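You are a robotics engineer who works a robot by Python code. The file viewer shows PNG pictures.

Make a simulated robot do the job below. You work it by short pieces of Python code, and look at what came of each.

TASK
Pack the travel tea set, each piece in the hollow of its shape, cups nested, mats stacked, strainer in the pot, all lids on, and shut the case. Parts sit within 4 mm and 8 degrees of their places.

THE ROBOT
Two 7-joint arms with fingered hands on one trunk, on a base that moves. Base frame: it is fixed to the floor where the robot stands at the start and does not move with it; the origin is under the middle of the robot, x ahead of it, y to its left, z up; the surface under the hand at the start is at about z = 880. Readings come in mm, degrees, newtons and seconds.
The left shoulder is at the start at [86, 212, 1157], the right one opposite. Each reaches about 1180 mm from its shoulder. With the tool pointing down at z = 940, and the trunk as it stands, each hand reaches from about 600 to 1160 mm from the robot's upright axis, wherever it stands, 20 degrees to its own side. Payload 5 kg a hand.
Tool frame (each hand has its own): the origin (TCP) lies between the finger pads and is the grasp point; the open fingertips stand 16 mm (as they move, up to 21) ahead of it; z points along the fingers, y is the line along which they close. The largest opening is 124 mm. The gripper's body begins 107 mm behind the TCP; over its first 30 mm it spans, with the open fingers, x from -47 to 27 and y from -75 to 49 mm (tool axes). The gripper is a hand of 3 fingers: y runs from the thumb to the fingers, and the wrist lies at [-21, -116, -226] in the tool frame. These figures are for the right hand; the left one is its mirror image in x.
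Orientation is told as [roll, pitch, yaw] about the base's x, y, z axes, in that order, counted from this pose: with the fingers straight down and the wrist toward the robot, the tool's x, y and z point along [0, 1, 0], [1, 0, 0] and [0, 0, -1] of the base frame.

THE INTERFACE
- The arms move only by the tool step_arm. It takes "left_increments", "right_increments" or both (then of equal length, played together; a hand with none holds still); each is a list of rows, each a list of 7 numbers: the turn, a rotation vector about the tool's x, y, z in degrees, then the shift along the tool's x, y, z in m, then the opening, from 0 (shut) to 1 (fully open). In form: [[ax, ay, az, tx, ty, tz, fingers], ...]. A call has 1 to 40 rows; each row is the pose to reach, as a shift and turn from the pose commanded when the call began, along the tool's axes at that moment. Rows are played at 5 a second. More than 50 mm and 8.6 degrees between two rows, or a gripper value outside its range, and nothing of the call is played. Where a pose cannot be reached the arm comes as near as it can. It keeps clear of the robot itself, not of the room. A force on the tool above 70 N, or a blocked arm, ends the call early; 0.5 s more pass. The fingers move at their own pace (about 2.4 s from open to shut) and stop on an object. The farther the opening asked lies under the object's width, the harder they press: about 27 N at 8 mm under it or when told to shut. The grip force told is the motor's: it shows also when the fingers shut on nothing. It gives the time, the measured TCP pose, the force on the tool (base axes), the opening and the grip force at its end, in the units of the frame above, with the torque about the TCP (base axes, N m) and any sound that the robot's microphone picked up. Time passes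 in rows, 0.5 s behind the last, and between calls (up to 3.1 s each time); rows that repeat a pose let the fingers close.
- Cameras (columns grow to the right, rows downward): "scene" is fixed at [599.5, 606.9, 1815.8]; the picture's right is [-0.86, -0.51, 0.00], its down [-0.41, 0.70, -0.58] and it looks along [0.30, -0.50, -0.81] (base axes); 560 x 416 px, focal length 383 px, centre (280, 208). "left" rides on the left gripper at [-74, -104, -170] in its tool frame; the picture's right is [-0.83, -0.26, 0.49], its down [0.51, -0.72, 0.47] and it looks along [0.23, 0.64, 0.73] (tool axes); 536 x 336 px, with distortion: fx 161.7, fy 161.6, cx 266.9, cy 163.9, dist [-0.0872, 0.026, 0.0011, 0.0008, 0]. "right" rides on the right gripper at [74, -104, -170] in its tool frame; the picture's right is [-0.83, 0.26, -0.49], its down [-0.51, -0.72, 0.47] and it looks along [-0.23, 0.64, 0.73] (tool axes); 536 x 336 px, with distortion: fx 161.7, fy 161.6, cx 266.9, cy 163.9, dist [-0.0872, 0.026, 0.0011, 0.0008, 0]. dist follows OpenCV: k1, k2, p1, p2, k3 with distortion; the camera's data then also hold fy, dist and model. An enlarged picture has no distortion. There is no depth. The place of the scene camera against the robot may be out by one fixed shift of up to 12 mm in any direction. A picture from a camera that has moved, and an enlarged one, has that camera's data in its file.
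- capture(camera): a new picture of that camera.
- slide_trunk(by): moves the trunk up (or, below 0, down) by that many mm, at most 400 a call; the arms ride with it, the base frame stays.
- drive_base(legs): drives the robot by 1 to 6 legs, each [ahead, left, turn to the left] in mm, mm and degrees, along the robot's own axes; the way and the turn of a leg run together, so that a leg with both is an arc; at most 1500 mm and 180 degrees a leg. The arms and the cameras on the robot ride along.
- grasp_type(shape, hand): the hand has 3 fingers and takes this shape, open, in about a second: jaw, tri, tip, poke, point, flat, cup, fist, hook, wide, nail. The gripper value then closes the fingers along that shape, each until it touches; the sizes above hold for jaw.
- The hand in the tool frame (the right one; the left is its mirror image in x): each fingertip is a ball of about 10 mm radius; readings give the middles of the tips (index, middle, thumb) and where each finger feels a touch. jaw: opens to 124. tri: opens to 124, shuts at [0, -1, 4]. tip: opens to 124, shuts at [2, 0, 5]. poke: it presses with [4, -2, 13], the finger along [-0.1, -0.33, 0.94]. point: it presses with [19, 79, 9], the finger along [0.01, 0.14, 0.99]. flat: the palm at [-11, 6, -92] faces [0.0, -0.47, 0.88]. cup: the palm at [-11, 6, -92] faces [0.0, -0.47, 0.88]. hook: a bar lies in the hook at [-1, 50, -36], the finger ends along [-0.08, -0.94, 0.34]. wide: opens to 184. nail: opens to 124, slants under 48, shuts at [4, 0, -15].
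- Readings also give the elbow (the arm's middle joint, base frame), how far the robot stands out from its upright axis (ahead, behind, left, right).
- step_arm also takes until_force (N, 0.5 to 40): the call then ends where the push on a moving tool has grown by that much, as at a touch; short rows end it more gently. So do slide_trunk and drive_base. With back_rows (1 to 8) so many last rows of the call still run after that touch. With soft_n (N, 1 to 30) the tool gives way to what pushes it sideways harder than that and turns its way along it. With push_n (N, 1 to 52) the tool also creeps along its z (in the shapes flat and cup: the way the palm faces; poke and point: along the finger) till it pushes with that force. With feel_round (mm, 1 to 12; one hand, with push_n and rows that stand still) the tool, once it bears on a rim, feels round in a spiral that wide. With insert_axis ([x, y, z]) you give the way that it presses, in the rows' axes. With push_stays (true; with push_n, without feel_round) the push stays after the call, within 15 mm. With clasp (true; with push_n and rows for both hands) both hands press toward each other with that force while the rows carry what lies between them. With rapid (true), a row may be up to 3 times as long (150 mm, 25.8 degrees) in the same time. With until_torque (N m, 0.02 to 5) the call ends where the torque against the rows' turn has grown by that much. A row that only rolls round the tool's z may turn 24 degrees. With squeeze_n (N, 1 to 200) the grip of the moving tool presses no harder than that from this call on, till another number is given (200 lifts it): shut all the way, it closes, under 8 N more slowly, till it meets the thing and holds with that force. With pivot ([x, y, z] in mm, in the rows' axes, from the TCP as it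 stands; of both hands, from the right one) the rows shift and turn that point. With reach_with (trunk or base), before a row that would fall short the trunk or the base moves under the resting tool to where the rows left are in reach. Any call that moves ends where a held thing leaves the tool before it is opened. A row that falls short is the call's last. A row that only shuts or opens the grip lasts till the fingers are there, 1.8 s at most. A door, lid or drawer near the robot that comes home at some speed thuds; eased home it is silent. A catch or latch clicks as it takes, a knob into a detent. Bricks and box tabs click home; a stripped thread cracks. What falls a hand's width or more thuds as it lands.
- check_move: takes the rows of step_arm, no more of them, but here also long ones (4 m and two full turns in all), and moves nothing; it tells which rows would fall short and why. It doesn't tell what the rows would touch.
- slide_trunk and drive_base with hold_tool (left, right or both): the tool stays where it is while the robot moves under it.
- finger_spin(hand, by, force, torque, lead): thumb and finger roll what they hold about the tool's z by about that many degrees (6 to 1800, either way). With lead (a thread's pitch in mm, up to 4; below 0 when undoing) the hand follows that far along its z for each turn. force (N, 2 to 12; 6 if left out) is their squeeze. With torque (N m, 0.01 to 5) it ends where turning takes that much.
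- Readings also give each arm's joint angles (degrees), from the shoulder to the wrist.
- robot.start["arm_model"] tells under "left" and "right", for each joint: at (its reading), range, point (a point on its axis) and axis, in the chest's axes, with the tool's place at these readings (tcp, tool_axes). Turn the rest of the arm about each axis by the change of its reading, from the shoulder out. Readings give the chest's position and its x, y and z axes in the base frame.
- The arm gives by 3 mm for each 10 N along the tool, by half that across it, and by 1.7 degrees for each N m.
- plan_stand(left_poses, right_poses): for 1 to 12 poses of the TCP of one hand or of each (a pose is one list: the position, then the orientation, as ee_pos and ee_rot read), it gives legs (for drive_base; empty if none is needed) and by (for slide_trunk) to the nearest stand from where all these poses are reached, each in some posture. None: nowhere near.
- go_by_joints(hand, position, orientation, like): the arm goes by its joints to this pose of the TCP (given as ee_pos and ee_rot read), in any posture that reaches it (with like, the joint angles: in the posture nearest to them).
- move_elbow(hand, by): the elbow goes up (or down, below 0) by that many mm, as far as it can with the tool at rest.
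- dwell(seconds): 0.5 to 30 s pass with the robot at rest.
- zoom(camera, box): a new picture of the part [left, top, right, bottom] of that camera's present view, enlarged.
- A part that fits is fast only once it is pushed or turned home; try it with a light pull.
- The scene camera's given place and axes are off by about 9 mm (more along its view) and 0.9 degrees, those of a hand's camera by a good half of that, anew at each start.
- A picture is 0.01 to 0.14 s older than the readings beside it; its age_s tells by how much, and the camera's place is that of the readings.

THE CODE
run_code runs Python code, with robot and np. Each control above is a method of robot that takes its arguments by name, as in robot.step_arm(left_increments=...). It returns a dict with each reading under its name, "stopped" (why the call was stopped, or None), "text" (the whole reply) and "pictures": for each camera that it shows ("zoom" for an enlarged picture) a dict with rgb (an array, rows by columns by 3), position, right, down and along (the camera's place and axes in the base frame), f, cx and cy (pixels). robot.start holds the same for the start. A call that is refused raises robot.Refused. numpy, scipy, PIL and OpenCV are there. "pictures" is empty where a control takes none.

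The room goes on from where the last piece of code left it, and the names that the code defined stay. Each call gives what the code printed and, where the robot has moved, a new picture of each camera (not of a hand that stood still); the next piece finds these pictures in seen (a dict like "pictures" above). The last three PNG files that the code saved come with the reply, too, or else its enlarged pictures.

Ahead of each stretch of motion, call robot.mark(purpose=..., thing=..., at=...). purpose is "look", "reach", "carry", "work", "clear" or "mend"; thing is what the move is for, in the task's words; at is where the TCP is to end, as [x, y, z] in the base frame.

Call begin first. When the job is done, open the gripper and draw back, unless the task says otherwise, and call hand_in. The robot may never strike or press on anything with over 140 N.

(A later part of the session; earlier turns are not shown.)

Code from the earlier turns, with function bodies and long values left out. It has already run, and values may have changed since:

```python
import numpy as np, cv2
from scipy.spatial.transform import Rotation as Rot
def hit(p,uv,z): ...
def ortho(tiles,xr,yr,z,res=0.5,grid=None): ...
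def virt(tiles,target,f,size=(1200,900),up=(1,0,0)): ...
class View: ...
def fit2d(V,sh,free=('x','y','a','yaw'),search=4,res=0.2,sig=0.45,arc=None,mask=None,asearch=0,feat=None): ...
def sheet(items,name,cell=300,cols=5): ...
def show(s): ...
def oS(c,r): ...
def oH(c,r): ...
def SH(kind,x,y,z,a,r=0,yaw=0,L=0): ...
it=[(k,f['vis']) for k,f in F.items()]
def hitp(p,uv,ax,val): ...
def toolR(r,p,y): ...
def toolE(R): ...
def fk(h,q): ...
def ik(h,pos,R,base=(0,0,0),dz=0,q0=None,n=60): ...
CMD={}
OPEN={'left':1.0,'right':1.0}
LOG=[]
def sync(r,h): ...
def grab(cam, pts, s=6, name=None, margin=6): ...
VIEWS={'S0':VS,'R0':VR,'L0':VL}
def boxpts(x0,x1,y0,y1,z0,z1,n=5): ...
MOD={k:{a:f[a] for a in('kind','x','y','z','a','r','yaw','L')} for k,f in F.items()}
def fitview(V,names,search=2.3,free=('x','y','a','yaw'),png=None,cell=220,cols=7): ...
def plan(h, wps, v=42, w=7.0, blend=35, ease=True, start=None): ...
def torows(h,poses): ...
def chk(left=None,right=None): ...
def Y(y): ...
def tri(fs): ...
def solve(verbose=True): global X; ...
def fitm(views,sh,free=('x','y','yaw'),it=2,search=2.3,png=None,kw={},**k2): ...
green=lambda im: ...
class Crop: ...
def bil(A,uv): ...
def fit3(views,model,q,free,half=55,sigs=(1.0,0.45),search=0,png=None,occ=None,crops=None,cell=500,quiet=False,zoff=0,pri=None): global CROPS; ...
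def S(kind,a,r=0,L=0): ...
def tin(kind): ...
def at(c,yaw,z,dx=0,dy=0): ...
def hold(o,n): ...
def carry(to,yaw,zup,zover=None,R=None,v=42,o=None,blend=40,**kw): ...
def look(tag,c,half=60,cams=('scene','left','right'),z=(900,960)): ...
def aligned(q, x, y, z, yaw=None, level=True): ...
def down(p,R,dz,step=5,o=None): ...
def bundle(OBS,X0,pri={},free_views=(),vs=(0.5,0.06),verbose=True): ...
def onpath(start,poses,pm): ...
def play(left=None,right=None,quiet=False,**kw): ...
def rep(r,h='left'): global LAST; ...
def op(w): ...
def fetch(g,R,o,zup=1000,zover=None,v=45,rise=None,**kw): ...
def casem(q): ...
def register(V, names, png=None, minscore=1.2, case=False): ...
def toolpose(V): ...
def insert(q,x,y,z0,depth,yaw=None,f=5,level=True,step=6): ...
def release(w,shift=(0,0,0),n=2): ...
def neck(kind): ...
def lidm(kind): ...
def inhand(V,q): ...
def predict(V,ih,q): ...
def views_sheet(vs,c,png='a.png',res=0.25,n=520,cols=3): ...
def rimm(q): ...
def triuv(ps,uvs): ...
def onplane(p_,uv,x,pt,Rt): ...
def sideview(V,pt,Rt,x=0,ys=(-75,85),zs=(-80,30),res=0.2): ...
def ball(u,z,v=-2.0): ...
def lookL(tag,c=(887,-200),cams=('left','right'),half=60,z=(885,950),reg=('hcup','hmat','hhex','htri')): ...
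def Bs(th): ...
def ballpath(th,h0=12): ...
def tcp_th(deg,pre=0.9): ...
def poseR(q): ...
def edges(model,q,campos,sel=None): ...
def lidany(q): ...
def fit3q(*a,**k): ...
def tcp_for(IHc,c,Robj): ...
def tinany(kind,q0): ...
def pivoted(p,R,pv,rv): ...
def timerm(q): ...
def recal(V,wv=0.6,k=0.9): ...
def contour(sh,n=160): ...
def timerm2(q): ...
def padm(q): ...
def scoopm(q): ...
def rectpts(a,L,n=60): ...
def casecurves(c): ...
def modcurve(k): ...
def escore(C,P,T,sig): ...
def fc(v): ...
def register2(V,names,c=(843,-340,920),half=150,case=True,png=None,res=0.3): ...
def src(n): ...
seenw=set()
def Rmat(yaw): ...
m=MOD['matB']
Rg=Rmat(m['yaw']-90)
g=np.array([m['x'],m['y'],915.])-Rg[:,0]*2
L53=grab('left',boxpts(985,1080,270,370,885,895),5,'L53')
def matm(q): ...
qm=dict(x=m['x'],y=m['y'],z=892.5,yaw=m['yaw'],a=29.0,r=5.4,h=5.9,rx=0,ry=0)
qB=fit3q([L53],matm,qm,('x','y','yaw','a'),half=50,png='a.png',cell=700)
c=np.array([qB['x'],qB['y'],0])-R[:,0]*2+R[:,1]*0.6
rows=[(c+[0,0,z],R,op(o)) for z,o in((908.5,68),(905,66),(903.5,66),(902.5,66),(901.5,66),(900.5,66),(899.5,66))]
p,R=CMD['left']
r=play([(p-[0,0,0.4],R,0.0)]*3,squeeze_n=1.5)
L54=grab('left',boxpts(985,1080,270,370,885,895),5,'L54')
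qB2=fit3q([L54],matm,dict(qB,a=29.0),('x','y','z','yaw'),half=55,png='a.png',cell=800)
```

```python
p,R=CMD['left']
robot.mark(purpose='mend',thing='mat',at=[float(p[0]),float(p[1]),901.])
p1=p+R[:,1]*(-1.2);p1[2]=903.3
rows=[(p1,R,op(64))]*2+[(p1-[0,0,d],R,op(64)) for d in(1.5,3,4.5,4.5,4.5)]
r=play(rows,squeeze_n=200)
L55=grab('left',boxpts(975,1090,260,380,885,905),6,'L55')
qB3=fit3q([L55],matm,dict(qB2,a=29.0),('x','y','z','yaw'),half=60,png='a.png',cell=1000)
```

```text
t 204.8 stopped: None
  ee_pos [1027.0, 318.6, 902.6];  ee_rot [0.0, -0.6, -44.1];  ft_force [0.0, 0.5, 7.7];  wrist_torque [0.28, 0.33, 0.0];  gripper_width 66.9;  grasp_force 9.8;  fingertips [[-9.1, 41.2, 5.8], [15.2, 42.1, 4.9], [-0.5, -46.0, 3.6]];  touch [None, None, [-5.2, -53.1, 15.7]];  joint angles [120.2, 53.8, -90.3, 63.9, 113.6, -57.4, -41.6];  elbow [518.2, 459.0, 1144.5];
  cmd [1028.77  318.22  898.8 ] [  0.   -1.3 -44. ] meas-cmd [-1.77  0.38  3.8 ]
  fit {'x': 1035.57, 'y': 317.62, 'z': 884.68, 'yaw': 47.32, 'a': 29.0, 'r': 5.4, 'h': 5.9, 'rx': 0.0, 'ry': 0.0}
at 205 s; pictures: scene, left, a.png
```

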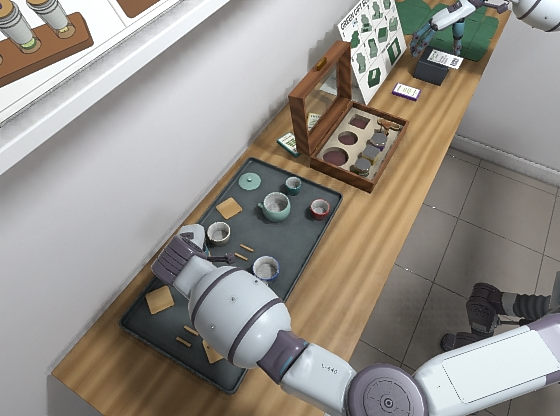

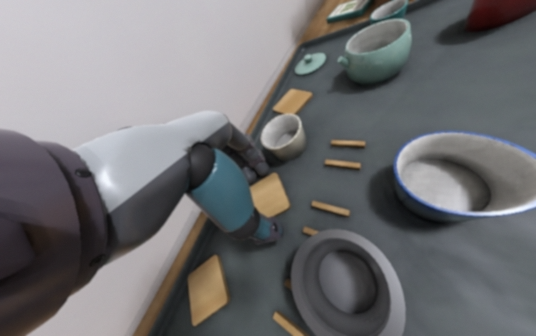

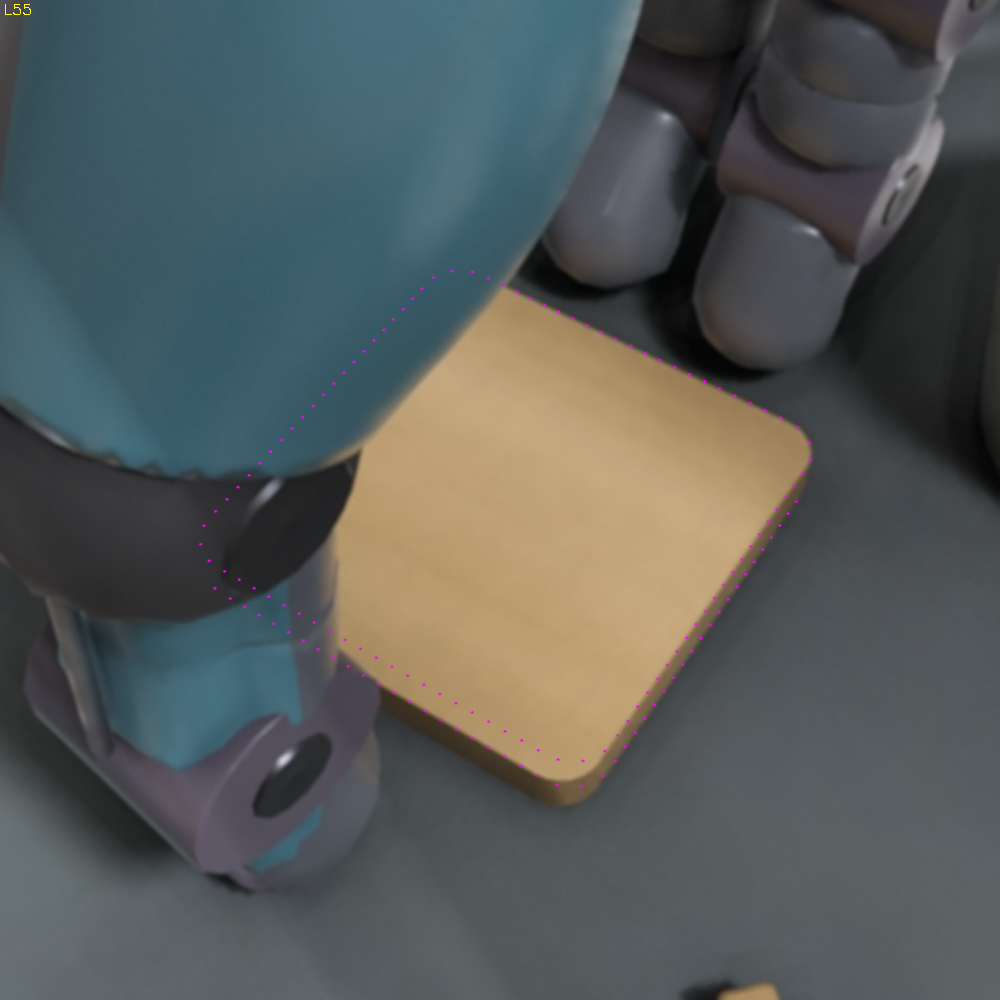

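```python
for l in LOG:
    if l.get('left_shape')=='nail': print(l['time'],l['left_gripper_width'],l['left_grasp_force'],l['left_fingertips'][0],l['left_fingertips'][2],l.get('left_touch'),l['left_ee_pos'],l['left_ee_rot'],l['left_ft_force'])
names=[k for k,V in VIEWS.items() if V.rd.get('left_shape')=='nail'];print([(k,VIEWS[k].rd['left_gripper_width'],VIEWS[k].rd['time']) for k in names])
it=[]
for k in names:
    V=VIEWS[k];c=np.array(V.rd['left_ee_pos'])+[0,0,20]
    it.append((k+' w%.0f'%V.rd['left_gripper_width'],virt(V.T(),c,np.linalg.norm(V.pose()[0]-c)/0.25,(520,520),up=(0,0,1))['rgb']))
sheet(it[:6],'a.png',520,3)
if len(it)>6: sheet(it[6:12],'b.png',520,3)
```

```text
55.8 111.5 0.0 [-0.5, 68.9, 4.4] [-0.3, -68.7, 3.5] None [813.3, -184.6, 997.4] [0.1, -0.1, -1.0] [-0.4, 1.2, 0.2]
59.0 59.6 0.1 [-1.5, 38.7, -5.8] [-0.9, -39.8, -6.0] None [887.9, -212.8, 964.8] [0.2, 0.1, -79.0] [0.7, 0.1, -0.5]
135.7 53.1 0.0 [-1.7, 35.7, -10.2] [-1.8, -38.0, -11.8] None [952.7, 452.5, 911.6] [0.1, -0.2, 28.0] [-0.2, -0.7, 0.0]
139.3 47.9 0.0 [-3.1, 34.3, -14.8] [-3.8, -36.1, -15.5] [[-7.1, 28.9, -4.5], None, None] [952.4, 455.7, 881.6] [0.1, -0.3, 28.0] [0.4, 0.8, 1.5]
141.2 42.6 4.8 [-3.8, 30.6, -15.6] [-3.0, -30.9, -17.0] [[-5.2, 24.3, -11.9], None, [-3.0, -23.2, -17.0]] [951.4, 454.9, 880.4] [0.1, -0.3, 28.0] [1.0, 1.8, 2.2]
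142.3 42.6 5.0 [-3.0, 31.0, -15.2] [-1.4, -31.3, -17.0] [[-3.8, 24.3, -14.6], None, [-2.0, -26.0, -13.0]] [951.8, 453.9, 880.1] [-0.1, -2.7, 27.9] [-0.2, 0.6, 4.3]
143.5 42.1 5.0 [-3.0, 31.0, -15.2] [-2.4, -31.0, -17.0] [[-3.0, 24.3, -15.2], None, [-2.8, -22.4, -17.1]] [951.7, 454.7, 905.0] [0.0, -2.8, 28.0] [0.2, 0.5, 0.6]
148.6 41.6 4.8 [-3.0, 31.0, -15.2] [-2.7, -32.5, -16.6] [[-3.3, 23.3, -16.2], None, [-3.5, -23.3, -16.5]] [793.0, -294.1, 939.6] [-0.9, -2.5, 1.8] [-0.6, 0.2, -0.8]
149.9 41.9 5.0 [-4.2, 31.0, -15.0] [-2.7, -32.5, -16.6] [[-3.7, 22.8, -15.7], None, [-3.5, -22.8, -15.2]] [793.5, -293.8, 927.8] [-0.5, 0.1, 0.1] [0.1, 0.2, 1.4]
150.8 45.3 0.0 [-3.2, 33.1, -15.5] [-3.6, -34.2, -16.1] None [792.6, -294.5, 927.6] [-0.5, 0.2, 0.0] [-0.4, 0.0, -0.6]
152.7 19.8 0.0 [-5.6, 17.4, -14.1] [-2.9, -22.9, -16.2] None [791.8, -299.3, 946.9] [0.0, 0.4, 0.0] [-0.1, -0.2, -0.2]
155.0 0.1 11.6 [-6.0, 3.8, -16.0] [-2.1, -9.9, -17.2] None [795.3, -297.4, 938.6] [-0.3, 0.0, 0.1] [0.9, -0.4, 5.4]
157.7 61.2 0.1 [0.1, 42.0, -2.0] [-0.6, -42.5, -2.7] None [867.5, -58.0, 991.6] [-0.1, 0.4, -17.5] [-0.3, 0.3, -0.4]
Traceback (most recent call last):
  File "code106", line 3, in <module>
    names=[k for k,V in VIEWS.items() if V.rd.get('left_shape')=='nail'];print([(k,VIEWS[k].rd['left_gripper_width'],VIEWS[k].rd['time']) for k in names])
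                                         ^^^^^^^^
AttributeError: 'NoneType' object has no attribute 'get'
at 205 s; pictures: none, as the robot has not moved
```

```python
names=[k for k,V in VIEWS.items() if V.rd and V.rd.get('left_shape')=='nail'];print([(k,VIEWS[k].rd['left_gripper_width'],VIEWS[k].rd['time']) for k in names])
it=[]
for k in names:
    V=VIEWS[k];c=np.array(V.rd['left_ee_pos'])+[0,0,20]
    it.append((k+' w%.0f'%V.rd['left_gripper_width'],virt(V.T(),c,np.linalg.norm(V.pose()[0]-c)/0.25,(520,520),up=(0,0,1))['rgb']))
sheet(it[:6],'a.png',520,3)
if len(it)>6: sheet(it[6:12],'b.png',520,3)
if len(it)>12: sheet(it[12:18],'c.png',520,3)
```

```text
[('S17', 59.6, 59.0), ('L17', 59.6, 59.0), ('R17', 59.6, 59.0), ('L35', 53.1, 135.7), ('L36', 42.6, 141.2), ('L37', 42.6, 142.3), ('L38', 42.1, 143.5), ('S39', 42.1, 143.5), ('R39', 42.1, 143.5), ('L40', 41.6, 148.6), ('R40', 41.6, 148.6), ('L41', 41.9, 149.9), ('R41', 41.9, 149.9)]
at 205 s; pictures: a.png, b.png, c.png
```

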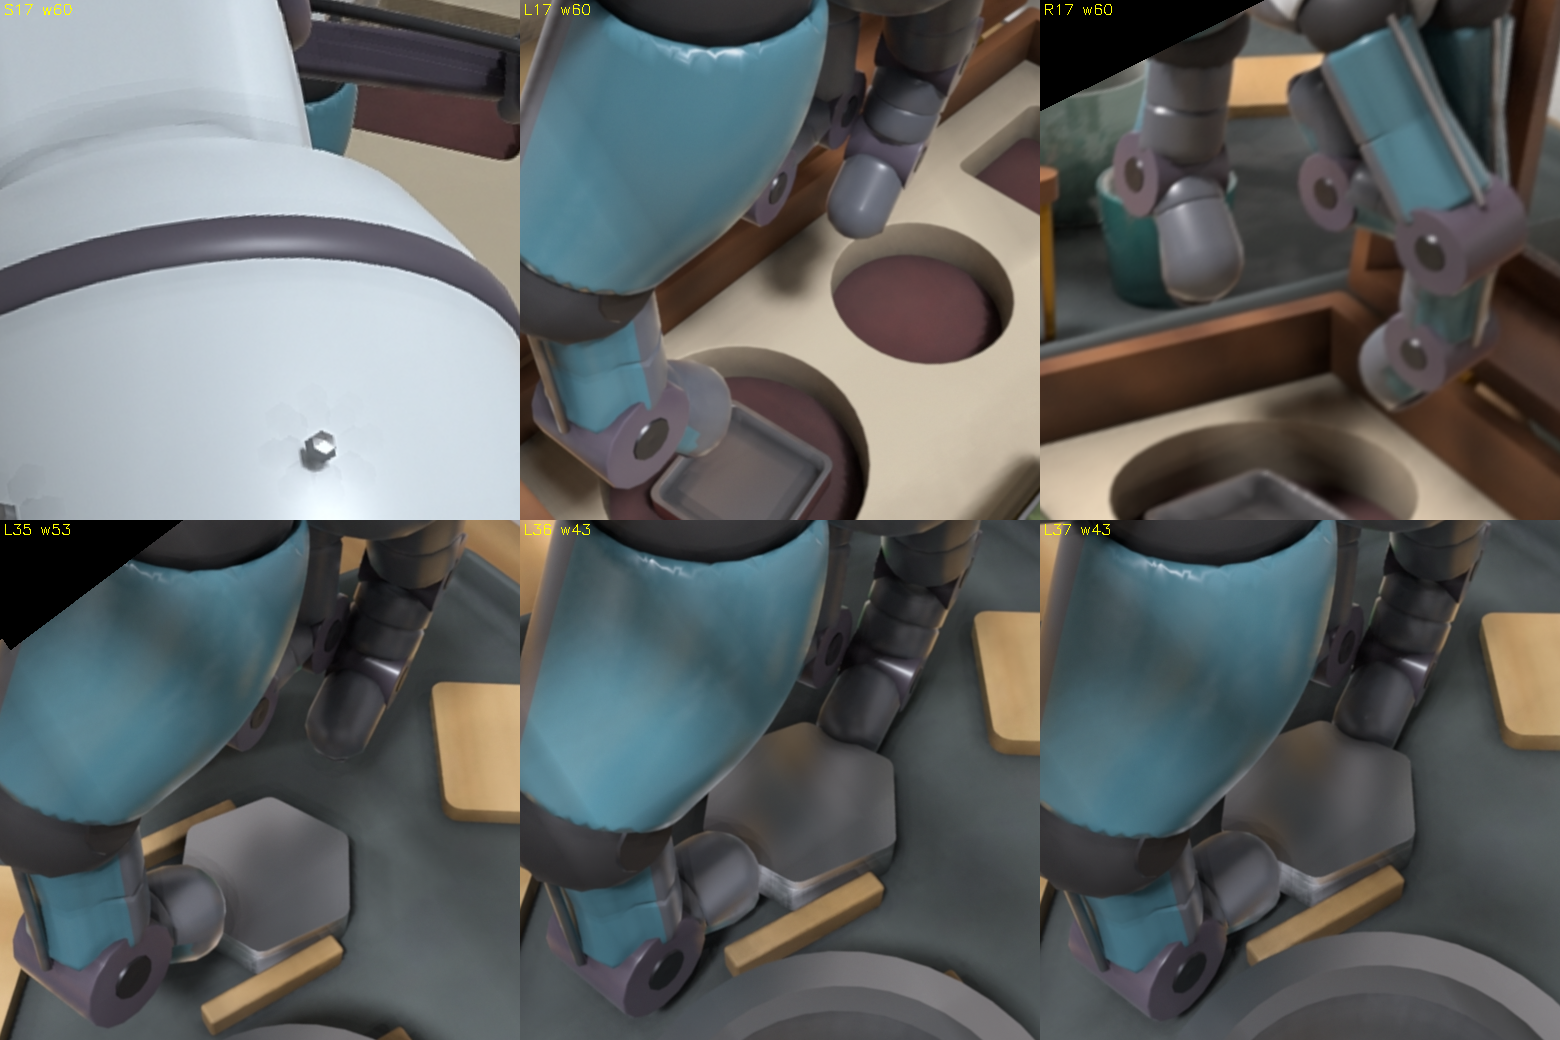

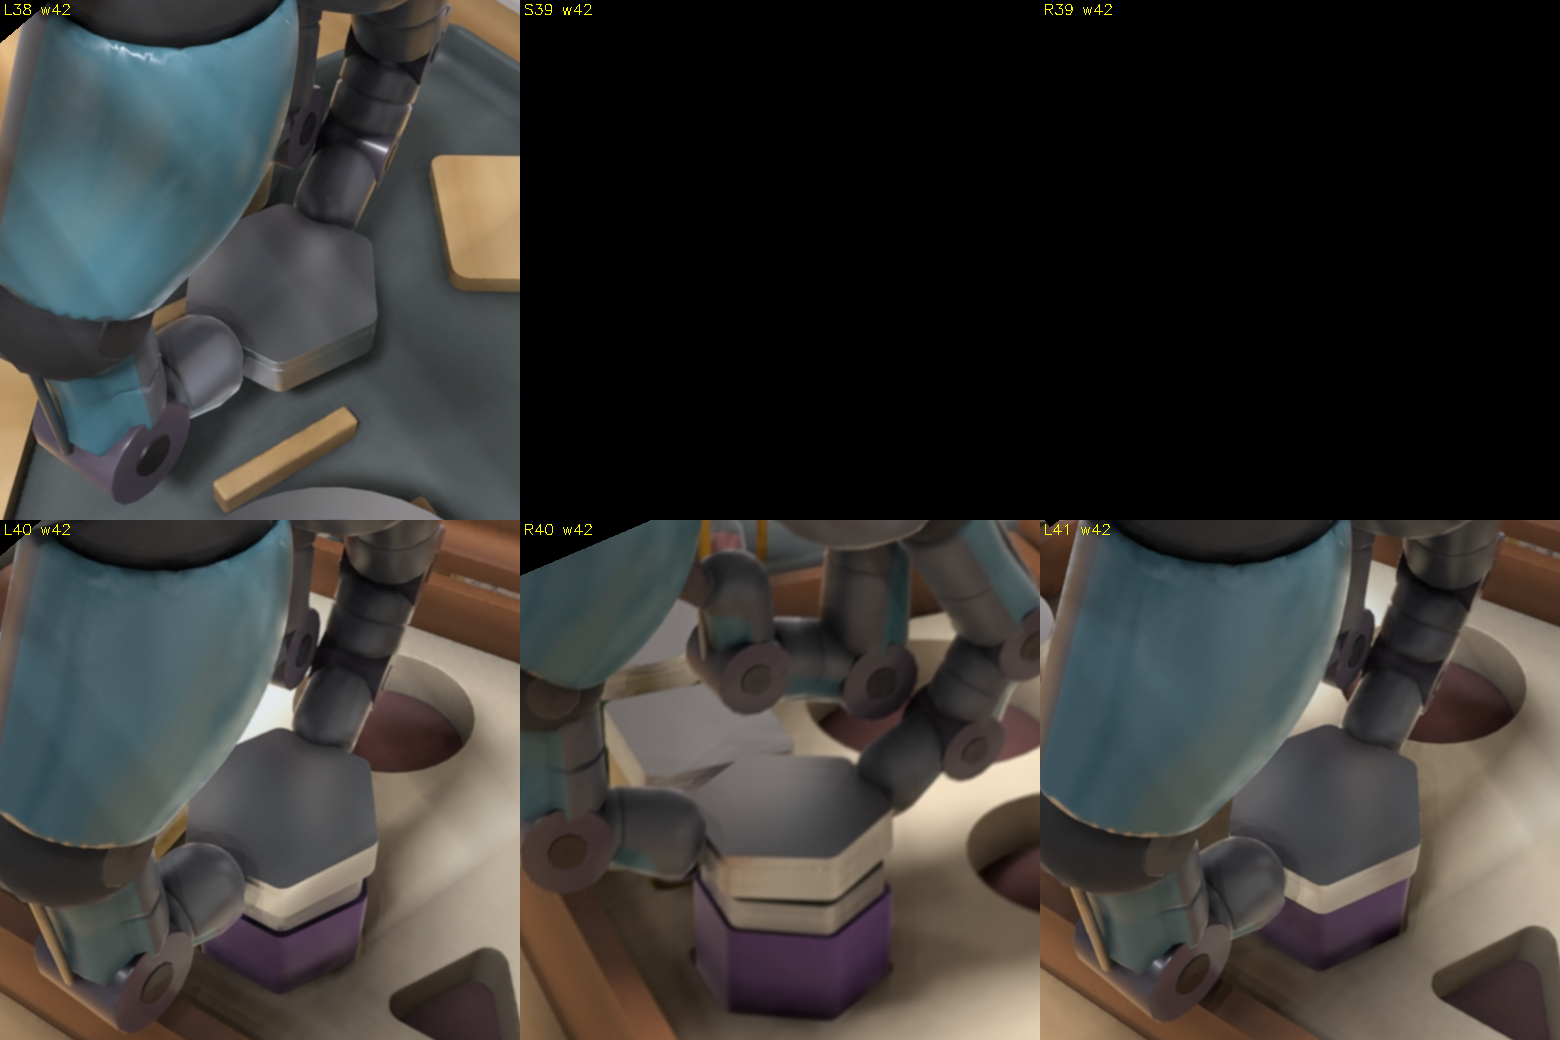

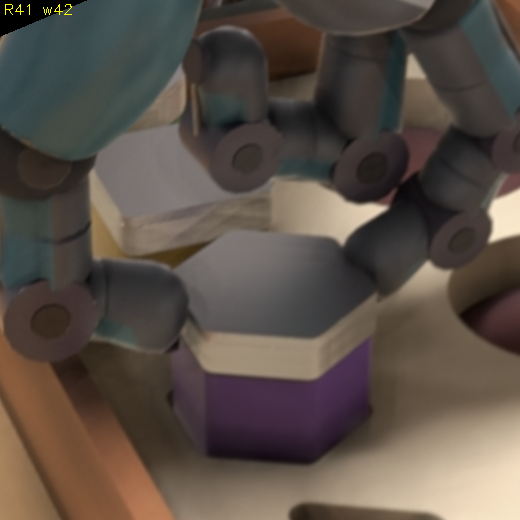

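```python
qB3=fit3q([L55],matm,dict(qB,z=892.0,a=29.0,x=1030.2,y=319.8,yaw=46.7),('x','y','yaw'),half=60,search=0)
Rn=Y(qB3['yaw']-90)
c=np.array([qB3['x'],qB3['y'],0])+Rn[:,0]*2.5+Rn[:,1]*0.6;c[2]=0
robot.mark(purpose='mend',thing='mat',at=list(map(float,c+[0,0,889])))
p,R=CMD['left']
r=play([(p+[0,0,8],R,op(66)),(c+[0,0,916],Rn,op(68))])
r=robot.grasp_type(shape='nail',hand='left');OPEN['left']=1.0;rep(r)
rows=[(c+[0,0,z],Rn,op(56)) for z in(916,915,914,913,912,910,907,904)]
r=play(rows)
L56=grab('left',boxpts(975,1090,260,380,885,905),6,'L56')
qB4=fit3q([L56],matm,qB3,('x','y','yaw'),half=60,png='a.png',cell=1000)
```

```text
fit {'x': 1029.88, 'y': 320.3, 'z': 892.0, 'yaw': 47.15, 'a': 29.0, 'r': 5.4, 'h': 5.9, 'rx': 0.0, 'ry': 0.0}
t 205.7 stopped: None
  ee_pos [1031.2, 322.5, 915.6];  ee_rot [-0.1, -0.1, -42.8];  ft_force [-0.1, 0.1, -0.9];  wrist_torque [0.04, 0.01, 0.02];  gripper_width 66.8;  grasp_force 0.0;  fingertips [[-9.6, 44.0, 5.4], [14.1, 44.1, 5.3], [0.1, -44.1, 3.9]];  touch None;  joint angles [121.3, 53.5, -90.1, 63.3, 112.6, -58.4, -39.7];  elbow [521.1, 456.3, 1151.7];
  cmd [1032.02  321.73  916.  ] [  0.     0.   -42.85] meas-cmd [-0.82  0.77 -0.4 ]
t 206.6 stopped: None
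  ee_pos [1031.1, 323.0, 915.2];  ee_rot [-0.1, -0.1, -42.8];  ft_force [-0.1, 0.2, 0.1];  wrist_torque [0.01, 0.03, -0.03];  gripper_width 118.6;  grasp_force 0.0;  fingertips [[-0.3, 71.2, 2.9], [12.5, -3.9, -55.3], [0.0, -72.1, 2.6]];  touch None;  joint angles [121.3, 53.6, -90.1, 63.4, 112.6, -58.4, -39.7];  elbow [518.1, 456.2, 1150.7];
  cmd [1032.02  321.73  916.  ] [  0.     0.   -42.85] meas-cmd [-0.92  1.27 -0.8 ]
t 209.7 stopped: None
  ee_pos [1031.2, 321.1, 901.9];  ee_rot [-0.1, -0.1, -42.8];  ft_force [0.9, 0.3, -0.6];  wrist_torque [0.0, 0.02, 0.0];  gripper_width 56.9;  grasp_force 0.1;  fingertips [[-2.3, 38.3, -6.4], [12.7, -5.4, -57.3], [-1.1, -39.7, -9.0]];  touch None;  joint angles [120.2, 53.5, -89.8, 63.3, 112.4, -57.7, -40.0];  elbow [517.2, 455.9, 1146.9];
  cmd [1032.02  321.73  904.  ] [  0.     0.   -42.85] meas-cmd [-0.82 -0.63 -2.1 ]
  fit {'x': 1028.92, 'y': 321.06, 'z': 892.0, 'yaw': 45.73, 'a': 29.0, 'r': 5.4, 'h': 5.9, 'rx': 0.0, 'ry': 0.0}
at 210 s; pictures: scene, left, a.png
```

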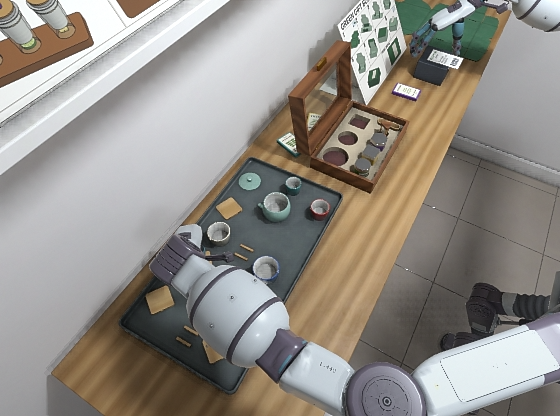

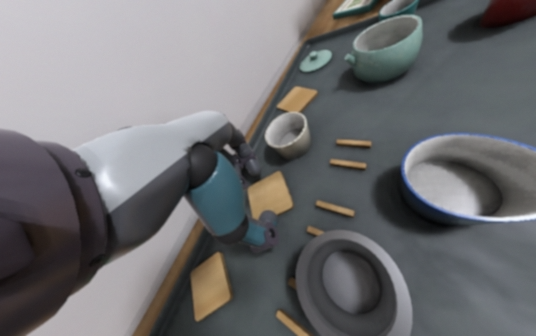

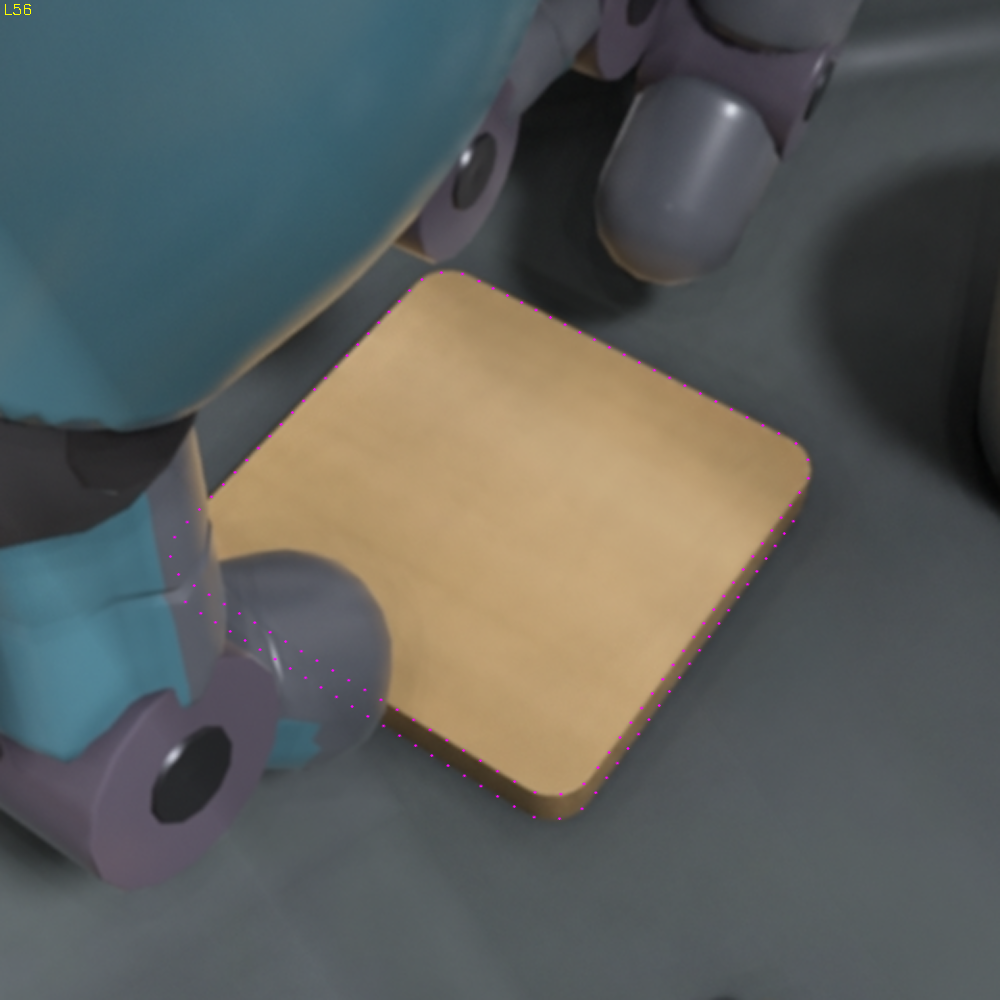

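```python
p,R=CMD['left'];CMD['left']=(p+np.array([-0.8,-0.3,-1.6]),R)
Rn=Y(-44.2)
c=np.array([qB4['x'],qB4['y'],0])+Rn[:,0]*2.5+Rn[:,1]*0.6;c[2]=0
robot.mark(purpose='reach',thing='mat',at=list(map(float,c+[0,0,882])))
rows=[(c+[0,0,z],Rn,op(o)) for z,o in((898,56),(894,56),(890,56),(886,53),(882,50),(878,46),(876,41),(876,41),(876,41))]
r=play(rows,squeeze_n=20)
L57=grab('left',boxpts(975,1090,260,380,885,905),6,'L57')
qB5=fit3q([L57],matm,qB4,('x','y','yaw'),half=60,png='a.png',cell=1000)
```

```text
t 211.6 stopped: None
  ee_pos [1031.0, 321.7, 887.3];  ee_rot [0.0, -0.4, -44.5];  ft_force [-0.4, -0.3, 14.4];  wrist_torque [-0.06, 0.01, -0.04];  gripper_width 53.1;  grasp_force 5.1;  fingertips [[-1.8, 33.2, -10.1], [12.4, -5.4, -63.7], [-1.5, -35.8, -12.5]];  touch [[-3.6, 29.6, -4.0], None, [-1.1, -28.4, -3.3]];  joint angles [119.2, 53.0, -90.4, 62.0, 114.6, -57.0, -43.6];  elbow [523.3, 452.8, 1138.2];
  cmd [1031.09  322.43  876.  ] [  0.    0.  -44.2] meas-cmd [-0.09 -0.73 11.3 ]
  fit {'x': 1028.88, 'y': 319.62, 'z': 892.0, 'yaw': 45.3, 'a': 29.0, 'r': 5.4, 'h': 5.9, 'rx': 0.0, 'ry': 0.0}
at 212 s; pictures: scene, left, a.png
```

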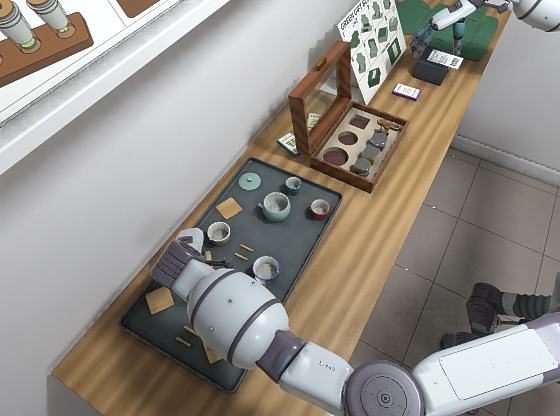

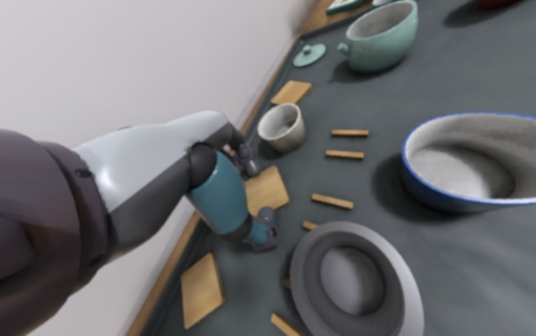

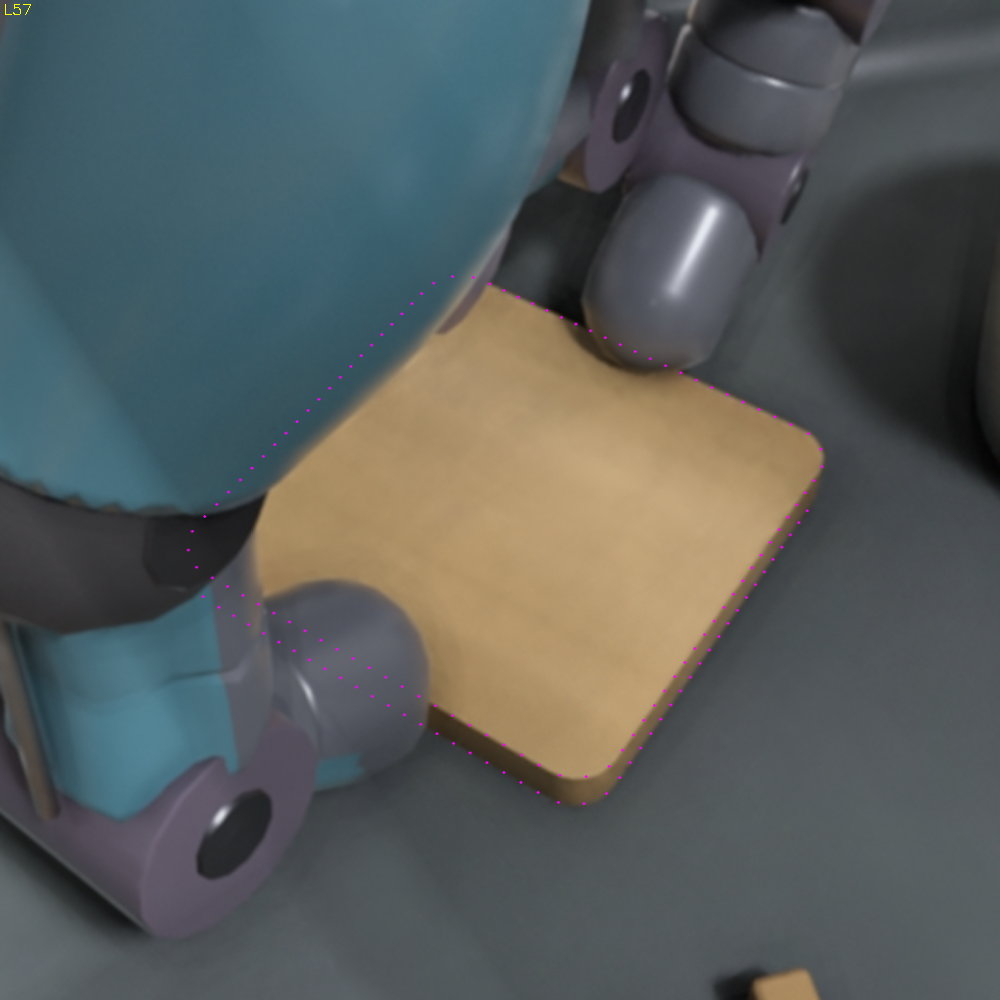

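```python
p,R=CMD['left']
r=play([(p,R,0.0)]*5,squeeze_n=25)
print(r['text'])
L58=grab('left',boxpts(975,1090,260,380,885,905),6,'L58')
qB6=fit3q([L58],matm,qB5,('x','y','yaw'),half=60,png='a.png',cell=1000)
```

```text
t 212.8 stopped: None
  ee_pos [1031.0, 321.7, 887.1];  ee_rot [0.0, -0.5, -44.6];  ft_force [-0.7, 0.1, 14.7];  wrist_torque [-0.05, -0.03, -0.01];  gripper_width 53.0;  grasp_force 5.1;  fingertips [[-1.8, 33.2, -10.1], [12.8, -4.6, -62.0], [-1.5, -35.8, -12.5]];  touch [[-4.3, 28.9, -3.2], None, [-2.0, -28.8, -4.4]];  joint angles [119.1, 53.0, -90.4, 62.0, 114.7, -56.9, -43.7];  elbow [521.8, 452.3, 1136.9];
  cmd [1031.09  322.43  876.  ] [  0.    0.  -44.2] meas-cmd [-0.09 -0.73 11.1 ]
time: 212.8
left_ee_pos: [1031.0, 321.7, 887.1]
left_ee_rot: [0.0, -0.5, -44.6]
left_ft_force: [-0.7, 0.1, 14.7]
left_mean force: [-0.83, -0.24, 14.19]
left_wrist_torque: [-0.05, -0.03, -0.01]
left_gripper_width: 53.0
left_grasp_force: 5.1
left_shape: nail
left_fingertips: [[-1.8, 33.2, -10.1], [12.8, -4.6, -62.0], [-1.5, -35.8, -12.5]]
left_touch: [[-4.3, 28.9, -3.2], -, [-2.0, -28.8, -4.4]]
left_joint angles: [119.1, 53.0, -90.4, 62.0, 114.7, -56.9, -43.7]
left_elbow: [521.8, 452.3, 1136.9]
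right_ee_pos: [765.8, -683.1, 1042.8]
right_ee_rot: [0.0, 0.1, 31.9]
right_ft_force: [0.1, 0.2, 0.7]
right_mean force: [0.02, 0.03, 0.07]
right_wrist_torque: [0.0, 0.02, 0.04]
right_gripper_width: 123.5
right_grasp_force: 0.0
right_shape: jaw
right_fingertips: [[9.2, 71.1, 4.5], [-15.7, 72.0, 5.2], [0.2, -71.9, 2.0]]
right_joint angles: [94.9, 88.3, -48.4, 99.3, 104.8, -69.5, -21.9]
right_elbow: [255.7, -807.1, 1160.5]
left joints allow a turn about the tool's z of: [50.0, -190.0]
trunk travel left (down, up): [-351.0, 213.0]
robot x, y, heading: [121.2, -118.6, 0.0]
stands out: [972.0, 285.0, 674.0, 781.0]
chest position: [188.9, -118.9, 1167.4]
chest axes: [[0.8437, 0.0004, -0.5368], [0.0, 1.0, 0.0007], [0.5368, -0.0006, 0.8437]]
  fit {'x': 1029.04, 'y': 319.6, 'z': 892.0, 'yaw': 45.38, 'a': 29.0, 'r': 5.4, 'h': 5.9, 'rx': 0.0, 'ry': 0.0}
at 213 s; pictures: scene, a.png
```

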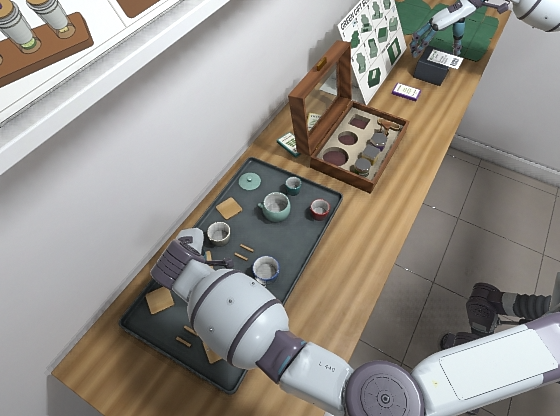

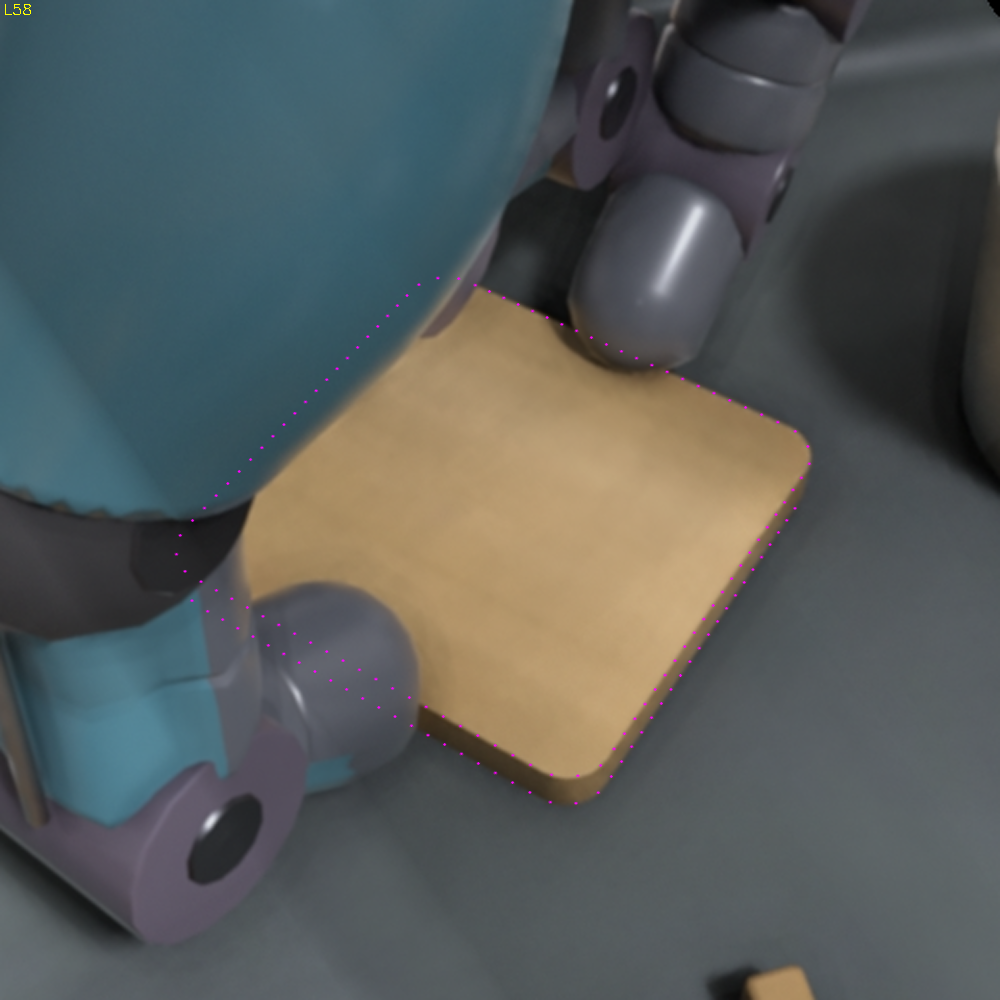

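```python
p,R=CMD['left']
robot.mark(purpose='carry',thing='mat',at=[float(p[0]),float(p[1]),899.])
rows=[(np.array([p[0],p[1],z]),R,0.0) for z in(881,885,887,889,891,893,896,899)]
r=play(rows)
L59=grab('left',boxpts(975,1090,260,380,885,915),6,'L59')
qB7=fit3q([L59],matm,dict(qB6,z=900),('x','y','z','yaw','rx','ry'),half=60,png='a.png',cell=1000,search=3)
```

```text
t 214.9 stopped: None
  ee_pos [1031.8, 322.3, 897.8];  ee_rot [-0.1, -0.1, -44.4];  ft_force [-0.7, 0.6, -0.1];  wrist_torque [0.01, 0.0, -0.03];  gripper_width 51.9;  grasp_force 15.5;  fingertips [[-2.7, 34.2, -10.9], [12.8, -4.1, -65.7], [-2.8, -35.3, -13.1]];  touch [[3.5, 28.8, -2.0], None, [3.3, -28.4, -1.9]];  joint angles [120.1, 53.1, -89.9, 62.3, 113.7, -58.3, -42.6];  elbow [522.2, 453.6, 1142.5];
  cmd [1031.09  322.43  899.  ] [  0.    0.  -44.2] meas-cmd [ 0.71 -0.13 -1.2 ]
  fit {'x': 1037.4, 'y': 317.16, 'z': 891.99, 'yaw': 43.3, 'a': 29.0, 'r': 5.4, 'h': 5.9, 'rx': -4.2, 'ry': -6.67}
at 215 s; pictures: scene, left, a.png
```

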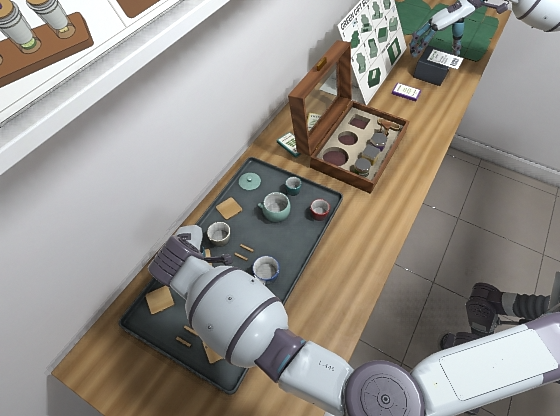

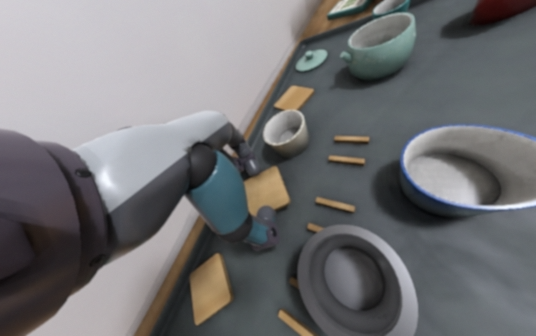

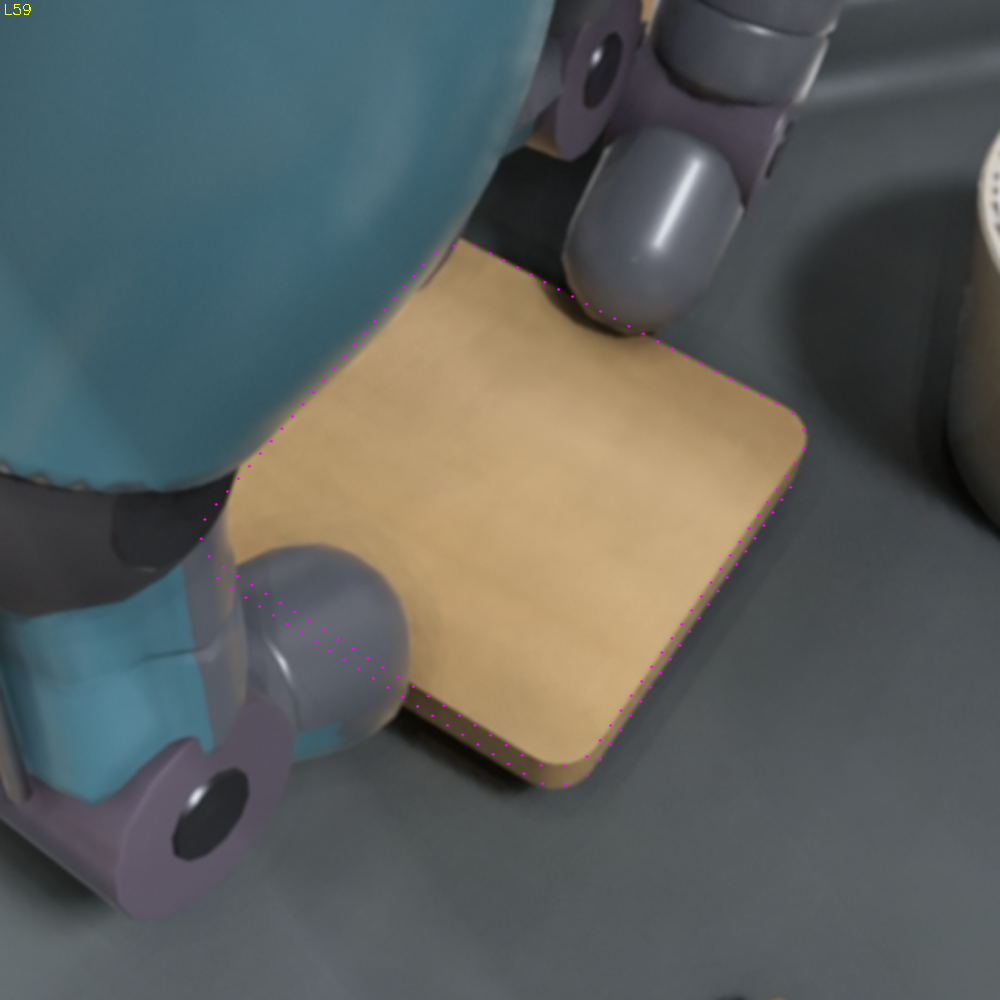

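```python
def fitmat(vs,q0,png=None,free=('x','y','z','yaw','rx','ry'),zs=(-3,0,3),cell=700,pri=None):
    # several starts along the line of sight; keeps the best
    cam=vs[0].pose()[0];d=np.array([q0['x'],q0['y'],q0['z']])-cam;d/=-d[2]
    crops=[Crop(V,[q0['x'],q0['y'],q0['z']],55) for V in vs];best=None
    for dz in zs:
        q=dict(q0,x=q0['x']-d[0]*dz,y=q0['y']-d[1]*dz,z=q0['z']+dz)
        q=fit3(vs,matm,q,('x','y','yaw'),crops=crops,quiet=True,sigs=(1.6,1.0))
        q=fit3(vs,matm,q,free,crops=crops,quiet=True,pri=pri)
        s=[]
        for C in crops:
            P,T,_=edges(matm,q,C.p['position']);uv=C.pr(P);t=C.pr(P+T*.1)-uv;t/=np.linalg.norm(t,axis=1,keepdims=True)+1e-9
            g=bil(C.grad(0.45),uv);gn=g[:,:3]*t[:,1:]-g[:,3:]*t[:,:1];s.append(np.log1p(np.linalg.norm(gn,axis=1)/1.5).mean())
        print('   ',dz,[round(float(q[k]),2) for k in('x','y','z','yaw','rx','ry')],np.round(s,3))
        if best is None or np.mean(s)>best[0]: best=(np.mean(s),q)
    return fit3(vs,matm,best[1],free,crops=crops,quiet=True,png=png,cell=cell,sigs=(0.45,),pri=pri)
qB7=fitmat([L59],dict(qB6,x=1030,y=320.3,z=902),'a.png')
print(inhand(L59,qB7)[0],Rot.from_matrix(inhand(L59,qB7)[1]).as_euler('xyz',degrees=True))
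L60=grab('left',boxpts(975,1090,260,380,885,915),6,'L60')
qB8=fitmat([L60],qB7,'b.png',zs=(0,))
print(inhand(L60,qB8)[0],Rot.from_matrix(inhand(L60,qB8)[1]).as_euler('xyz',degrees=True))
print(robot.capture(camera='left')['text'][:900])
```

```text
-3 [1037.38, 317.17, 892.0, 43.27, -4.29, -6.63] [1.55]
    0 [1035.37, 317.87, 895.0, 43.39, -4.12, -4.61] [1.51]
    3 [1032.8, 319.1, 898.0, 44.39, -4.14, -0.14] [1.39]
[0.28 8.48 8.74] [172.44   1.65   2.6 ]
    0 [1037.78, 316.99, 891.44, 43.21, -4.19, -7.09] [1.52]
[0.44 8.89 9.3 ] [172.2    2.06   2.63]
taken
at 215 s; pictures: a.png, b.png
```

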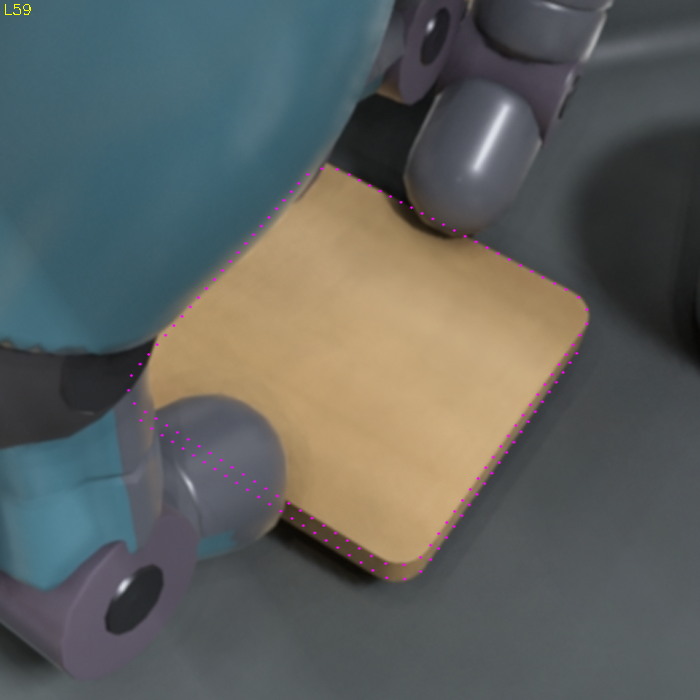

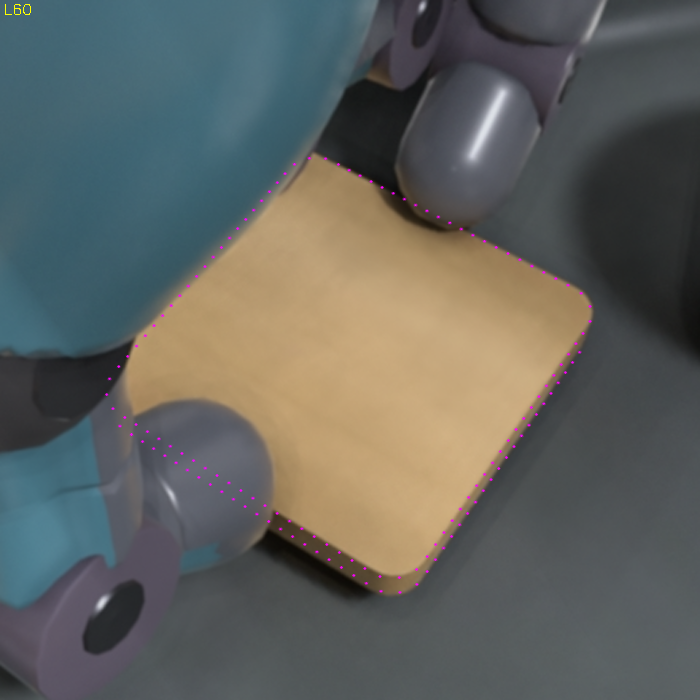

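```python
def occ_for(V,xmax=20):
    pt,Rt=toolpose(V);cam=V.pose()[0]
    def occ(P,cp):
        L=(P-pt)@Rt
        if np.linalg.norm(cp-cam)<20:
            return (L[:,0]>xmax)|((L[:,1]<-20)&(L[:,0]>-9))|((L[:,1]>20)&(np.abs(L[:,0]+1)<7))
        return (np.abs(L[:,1])>20)&(np.abs(L[:,0]+2)<14)
    return occ
def occ56(P,cp):
    pt,Rt=toolpose(L56);L=(P-pt)@Rt;return (L[:,1]<-15)&(L[:,0]>-9)
qq=fit3q([L56],matm,dict(qB4),('x','y','yaw','a','r','h'),half=55,occ=occ56,png='c.png',cell=1000)
qq=fit3q([L56],matm,dict(qq,a=29.0),('x','y','z','yaw','rx','ry','r','h'),half=55,occ=occ56)
def fitmat(vs,q0,png=None,free=('x','y','z','yaw','rx','ry'),cell=700,pri=None,occ=None):
    occ=occ or occ_for(vs[0]);crops=[Crop(V,[q0['x'],q0['y'],q0['z']],55) for V in vs]
    q=fit3(vs,matm,q0,('x','y','yaw'),crops=crops,quiet=True,sigs=(1.6,1.0),occ=occ)
    q=fit3(vs,matm,q,free,crops=crops,quiet=True,pri=pri,occ=occ)
    return fit3q(vs,matm,q,free,crops=crops,png=png,cell=cell,sigs=(0.45,),pri=pri,occ=occ)
def ihp(V,q):
    a,b=inhand(V,q);print('  in hand',a,Rot.from_matrix(b).as_euler('xyz',degrees=True));return a,b
for V,png in((L59,'a.png'),(L60,'b.png')):
    qB7=fitmat([V],dict(qB6,x=1030,y=320.3,z=902,h=qq['h'],r=qq['r']),png);IHm=ihp(V,qB7)
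```

```text
fit {'x': 1028.94, 'y': 321.0, 'z': 892.0, 'yaw': 45.63, 'a': 29.05, 'r': 5.37, 'h': -0.0, 'rx': 0.0, 'ry': 0.0}
  fit {'x': 1028.78, 'y': 321.0, 'z': 892.2, 'yaw': 45.65, 'a': 29.0, 'r': 5.47, 'h': -0.08, 'rx': -0.01, 'ry': -0.19}
  fit {'x': 1030.98, 'y': 319.21, 'z': 901.98, 'yaw': 45.55, 'a': 29.0, 'r': 5.47, 'h': -0.08, 'rx': 2.01, 'ry': -4.4}
  in hand [-2.68  2.49 -1.27] [178.38   4.27   0.05]
  fit {'x': 1031.15, 'y': 319.16, 'z': 901.75, 'yaw': 45.48, 'a': 29.0, 'r': 5.47, 'h': -0.08, 'rx': 2.0, 'ry': -4.53}
  in hand [-2.6   2.65 -1.04] [178.29   4.36   0.11]
at 215 s; pictures: c.png, a.png, b.png
```

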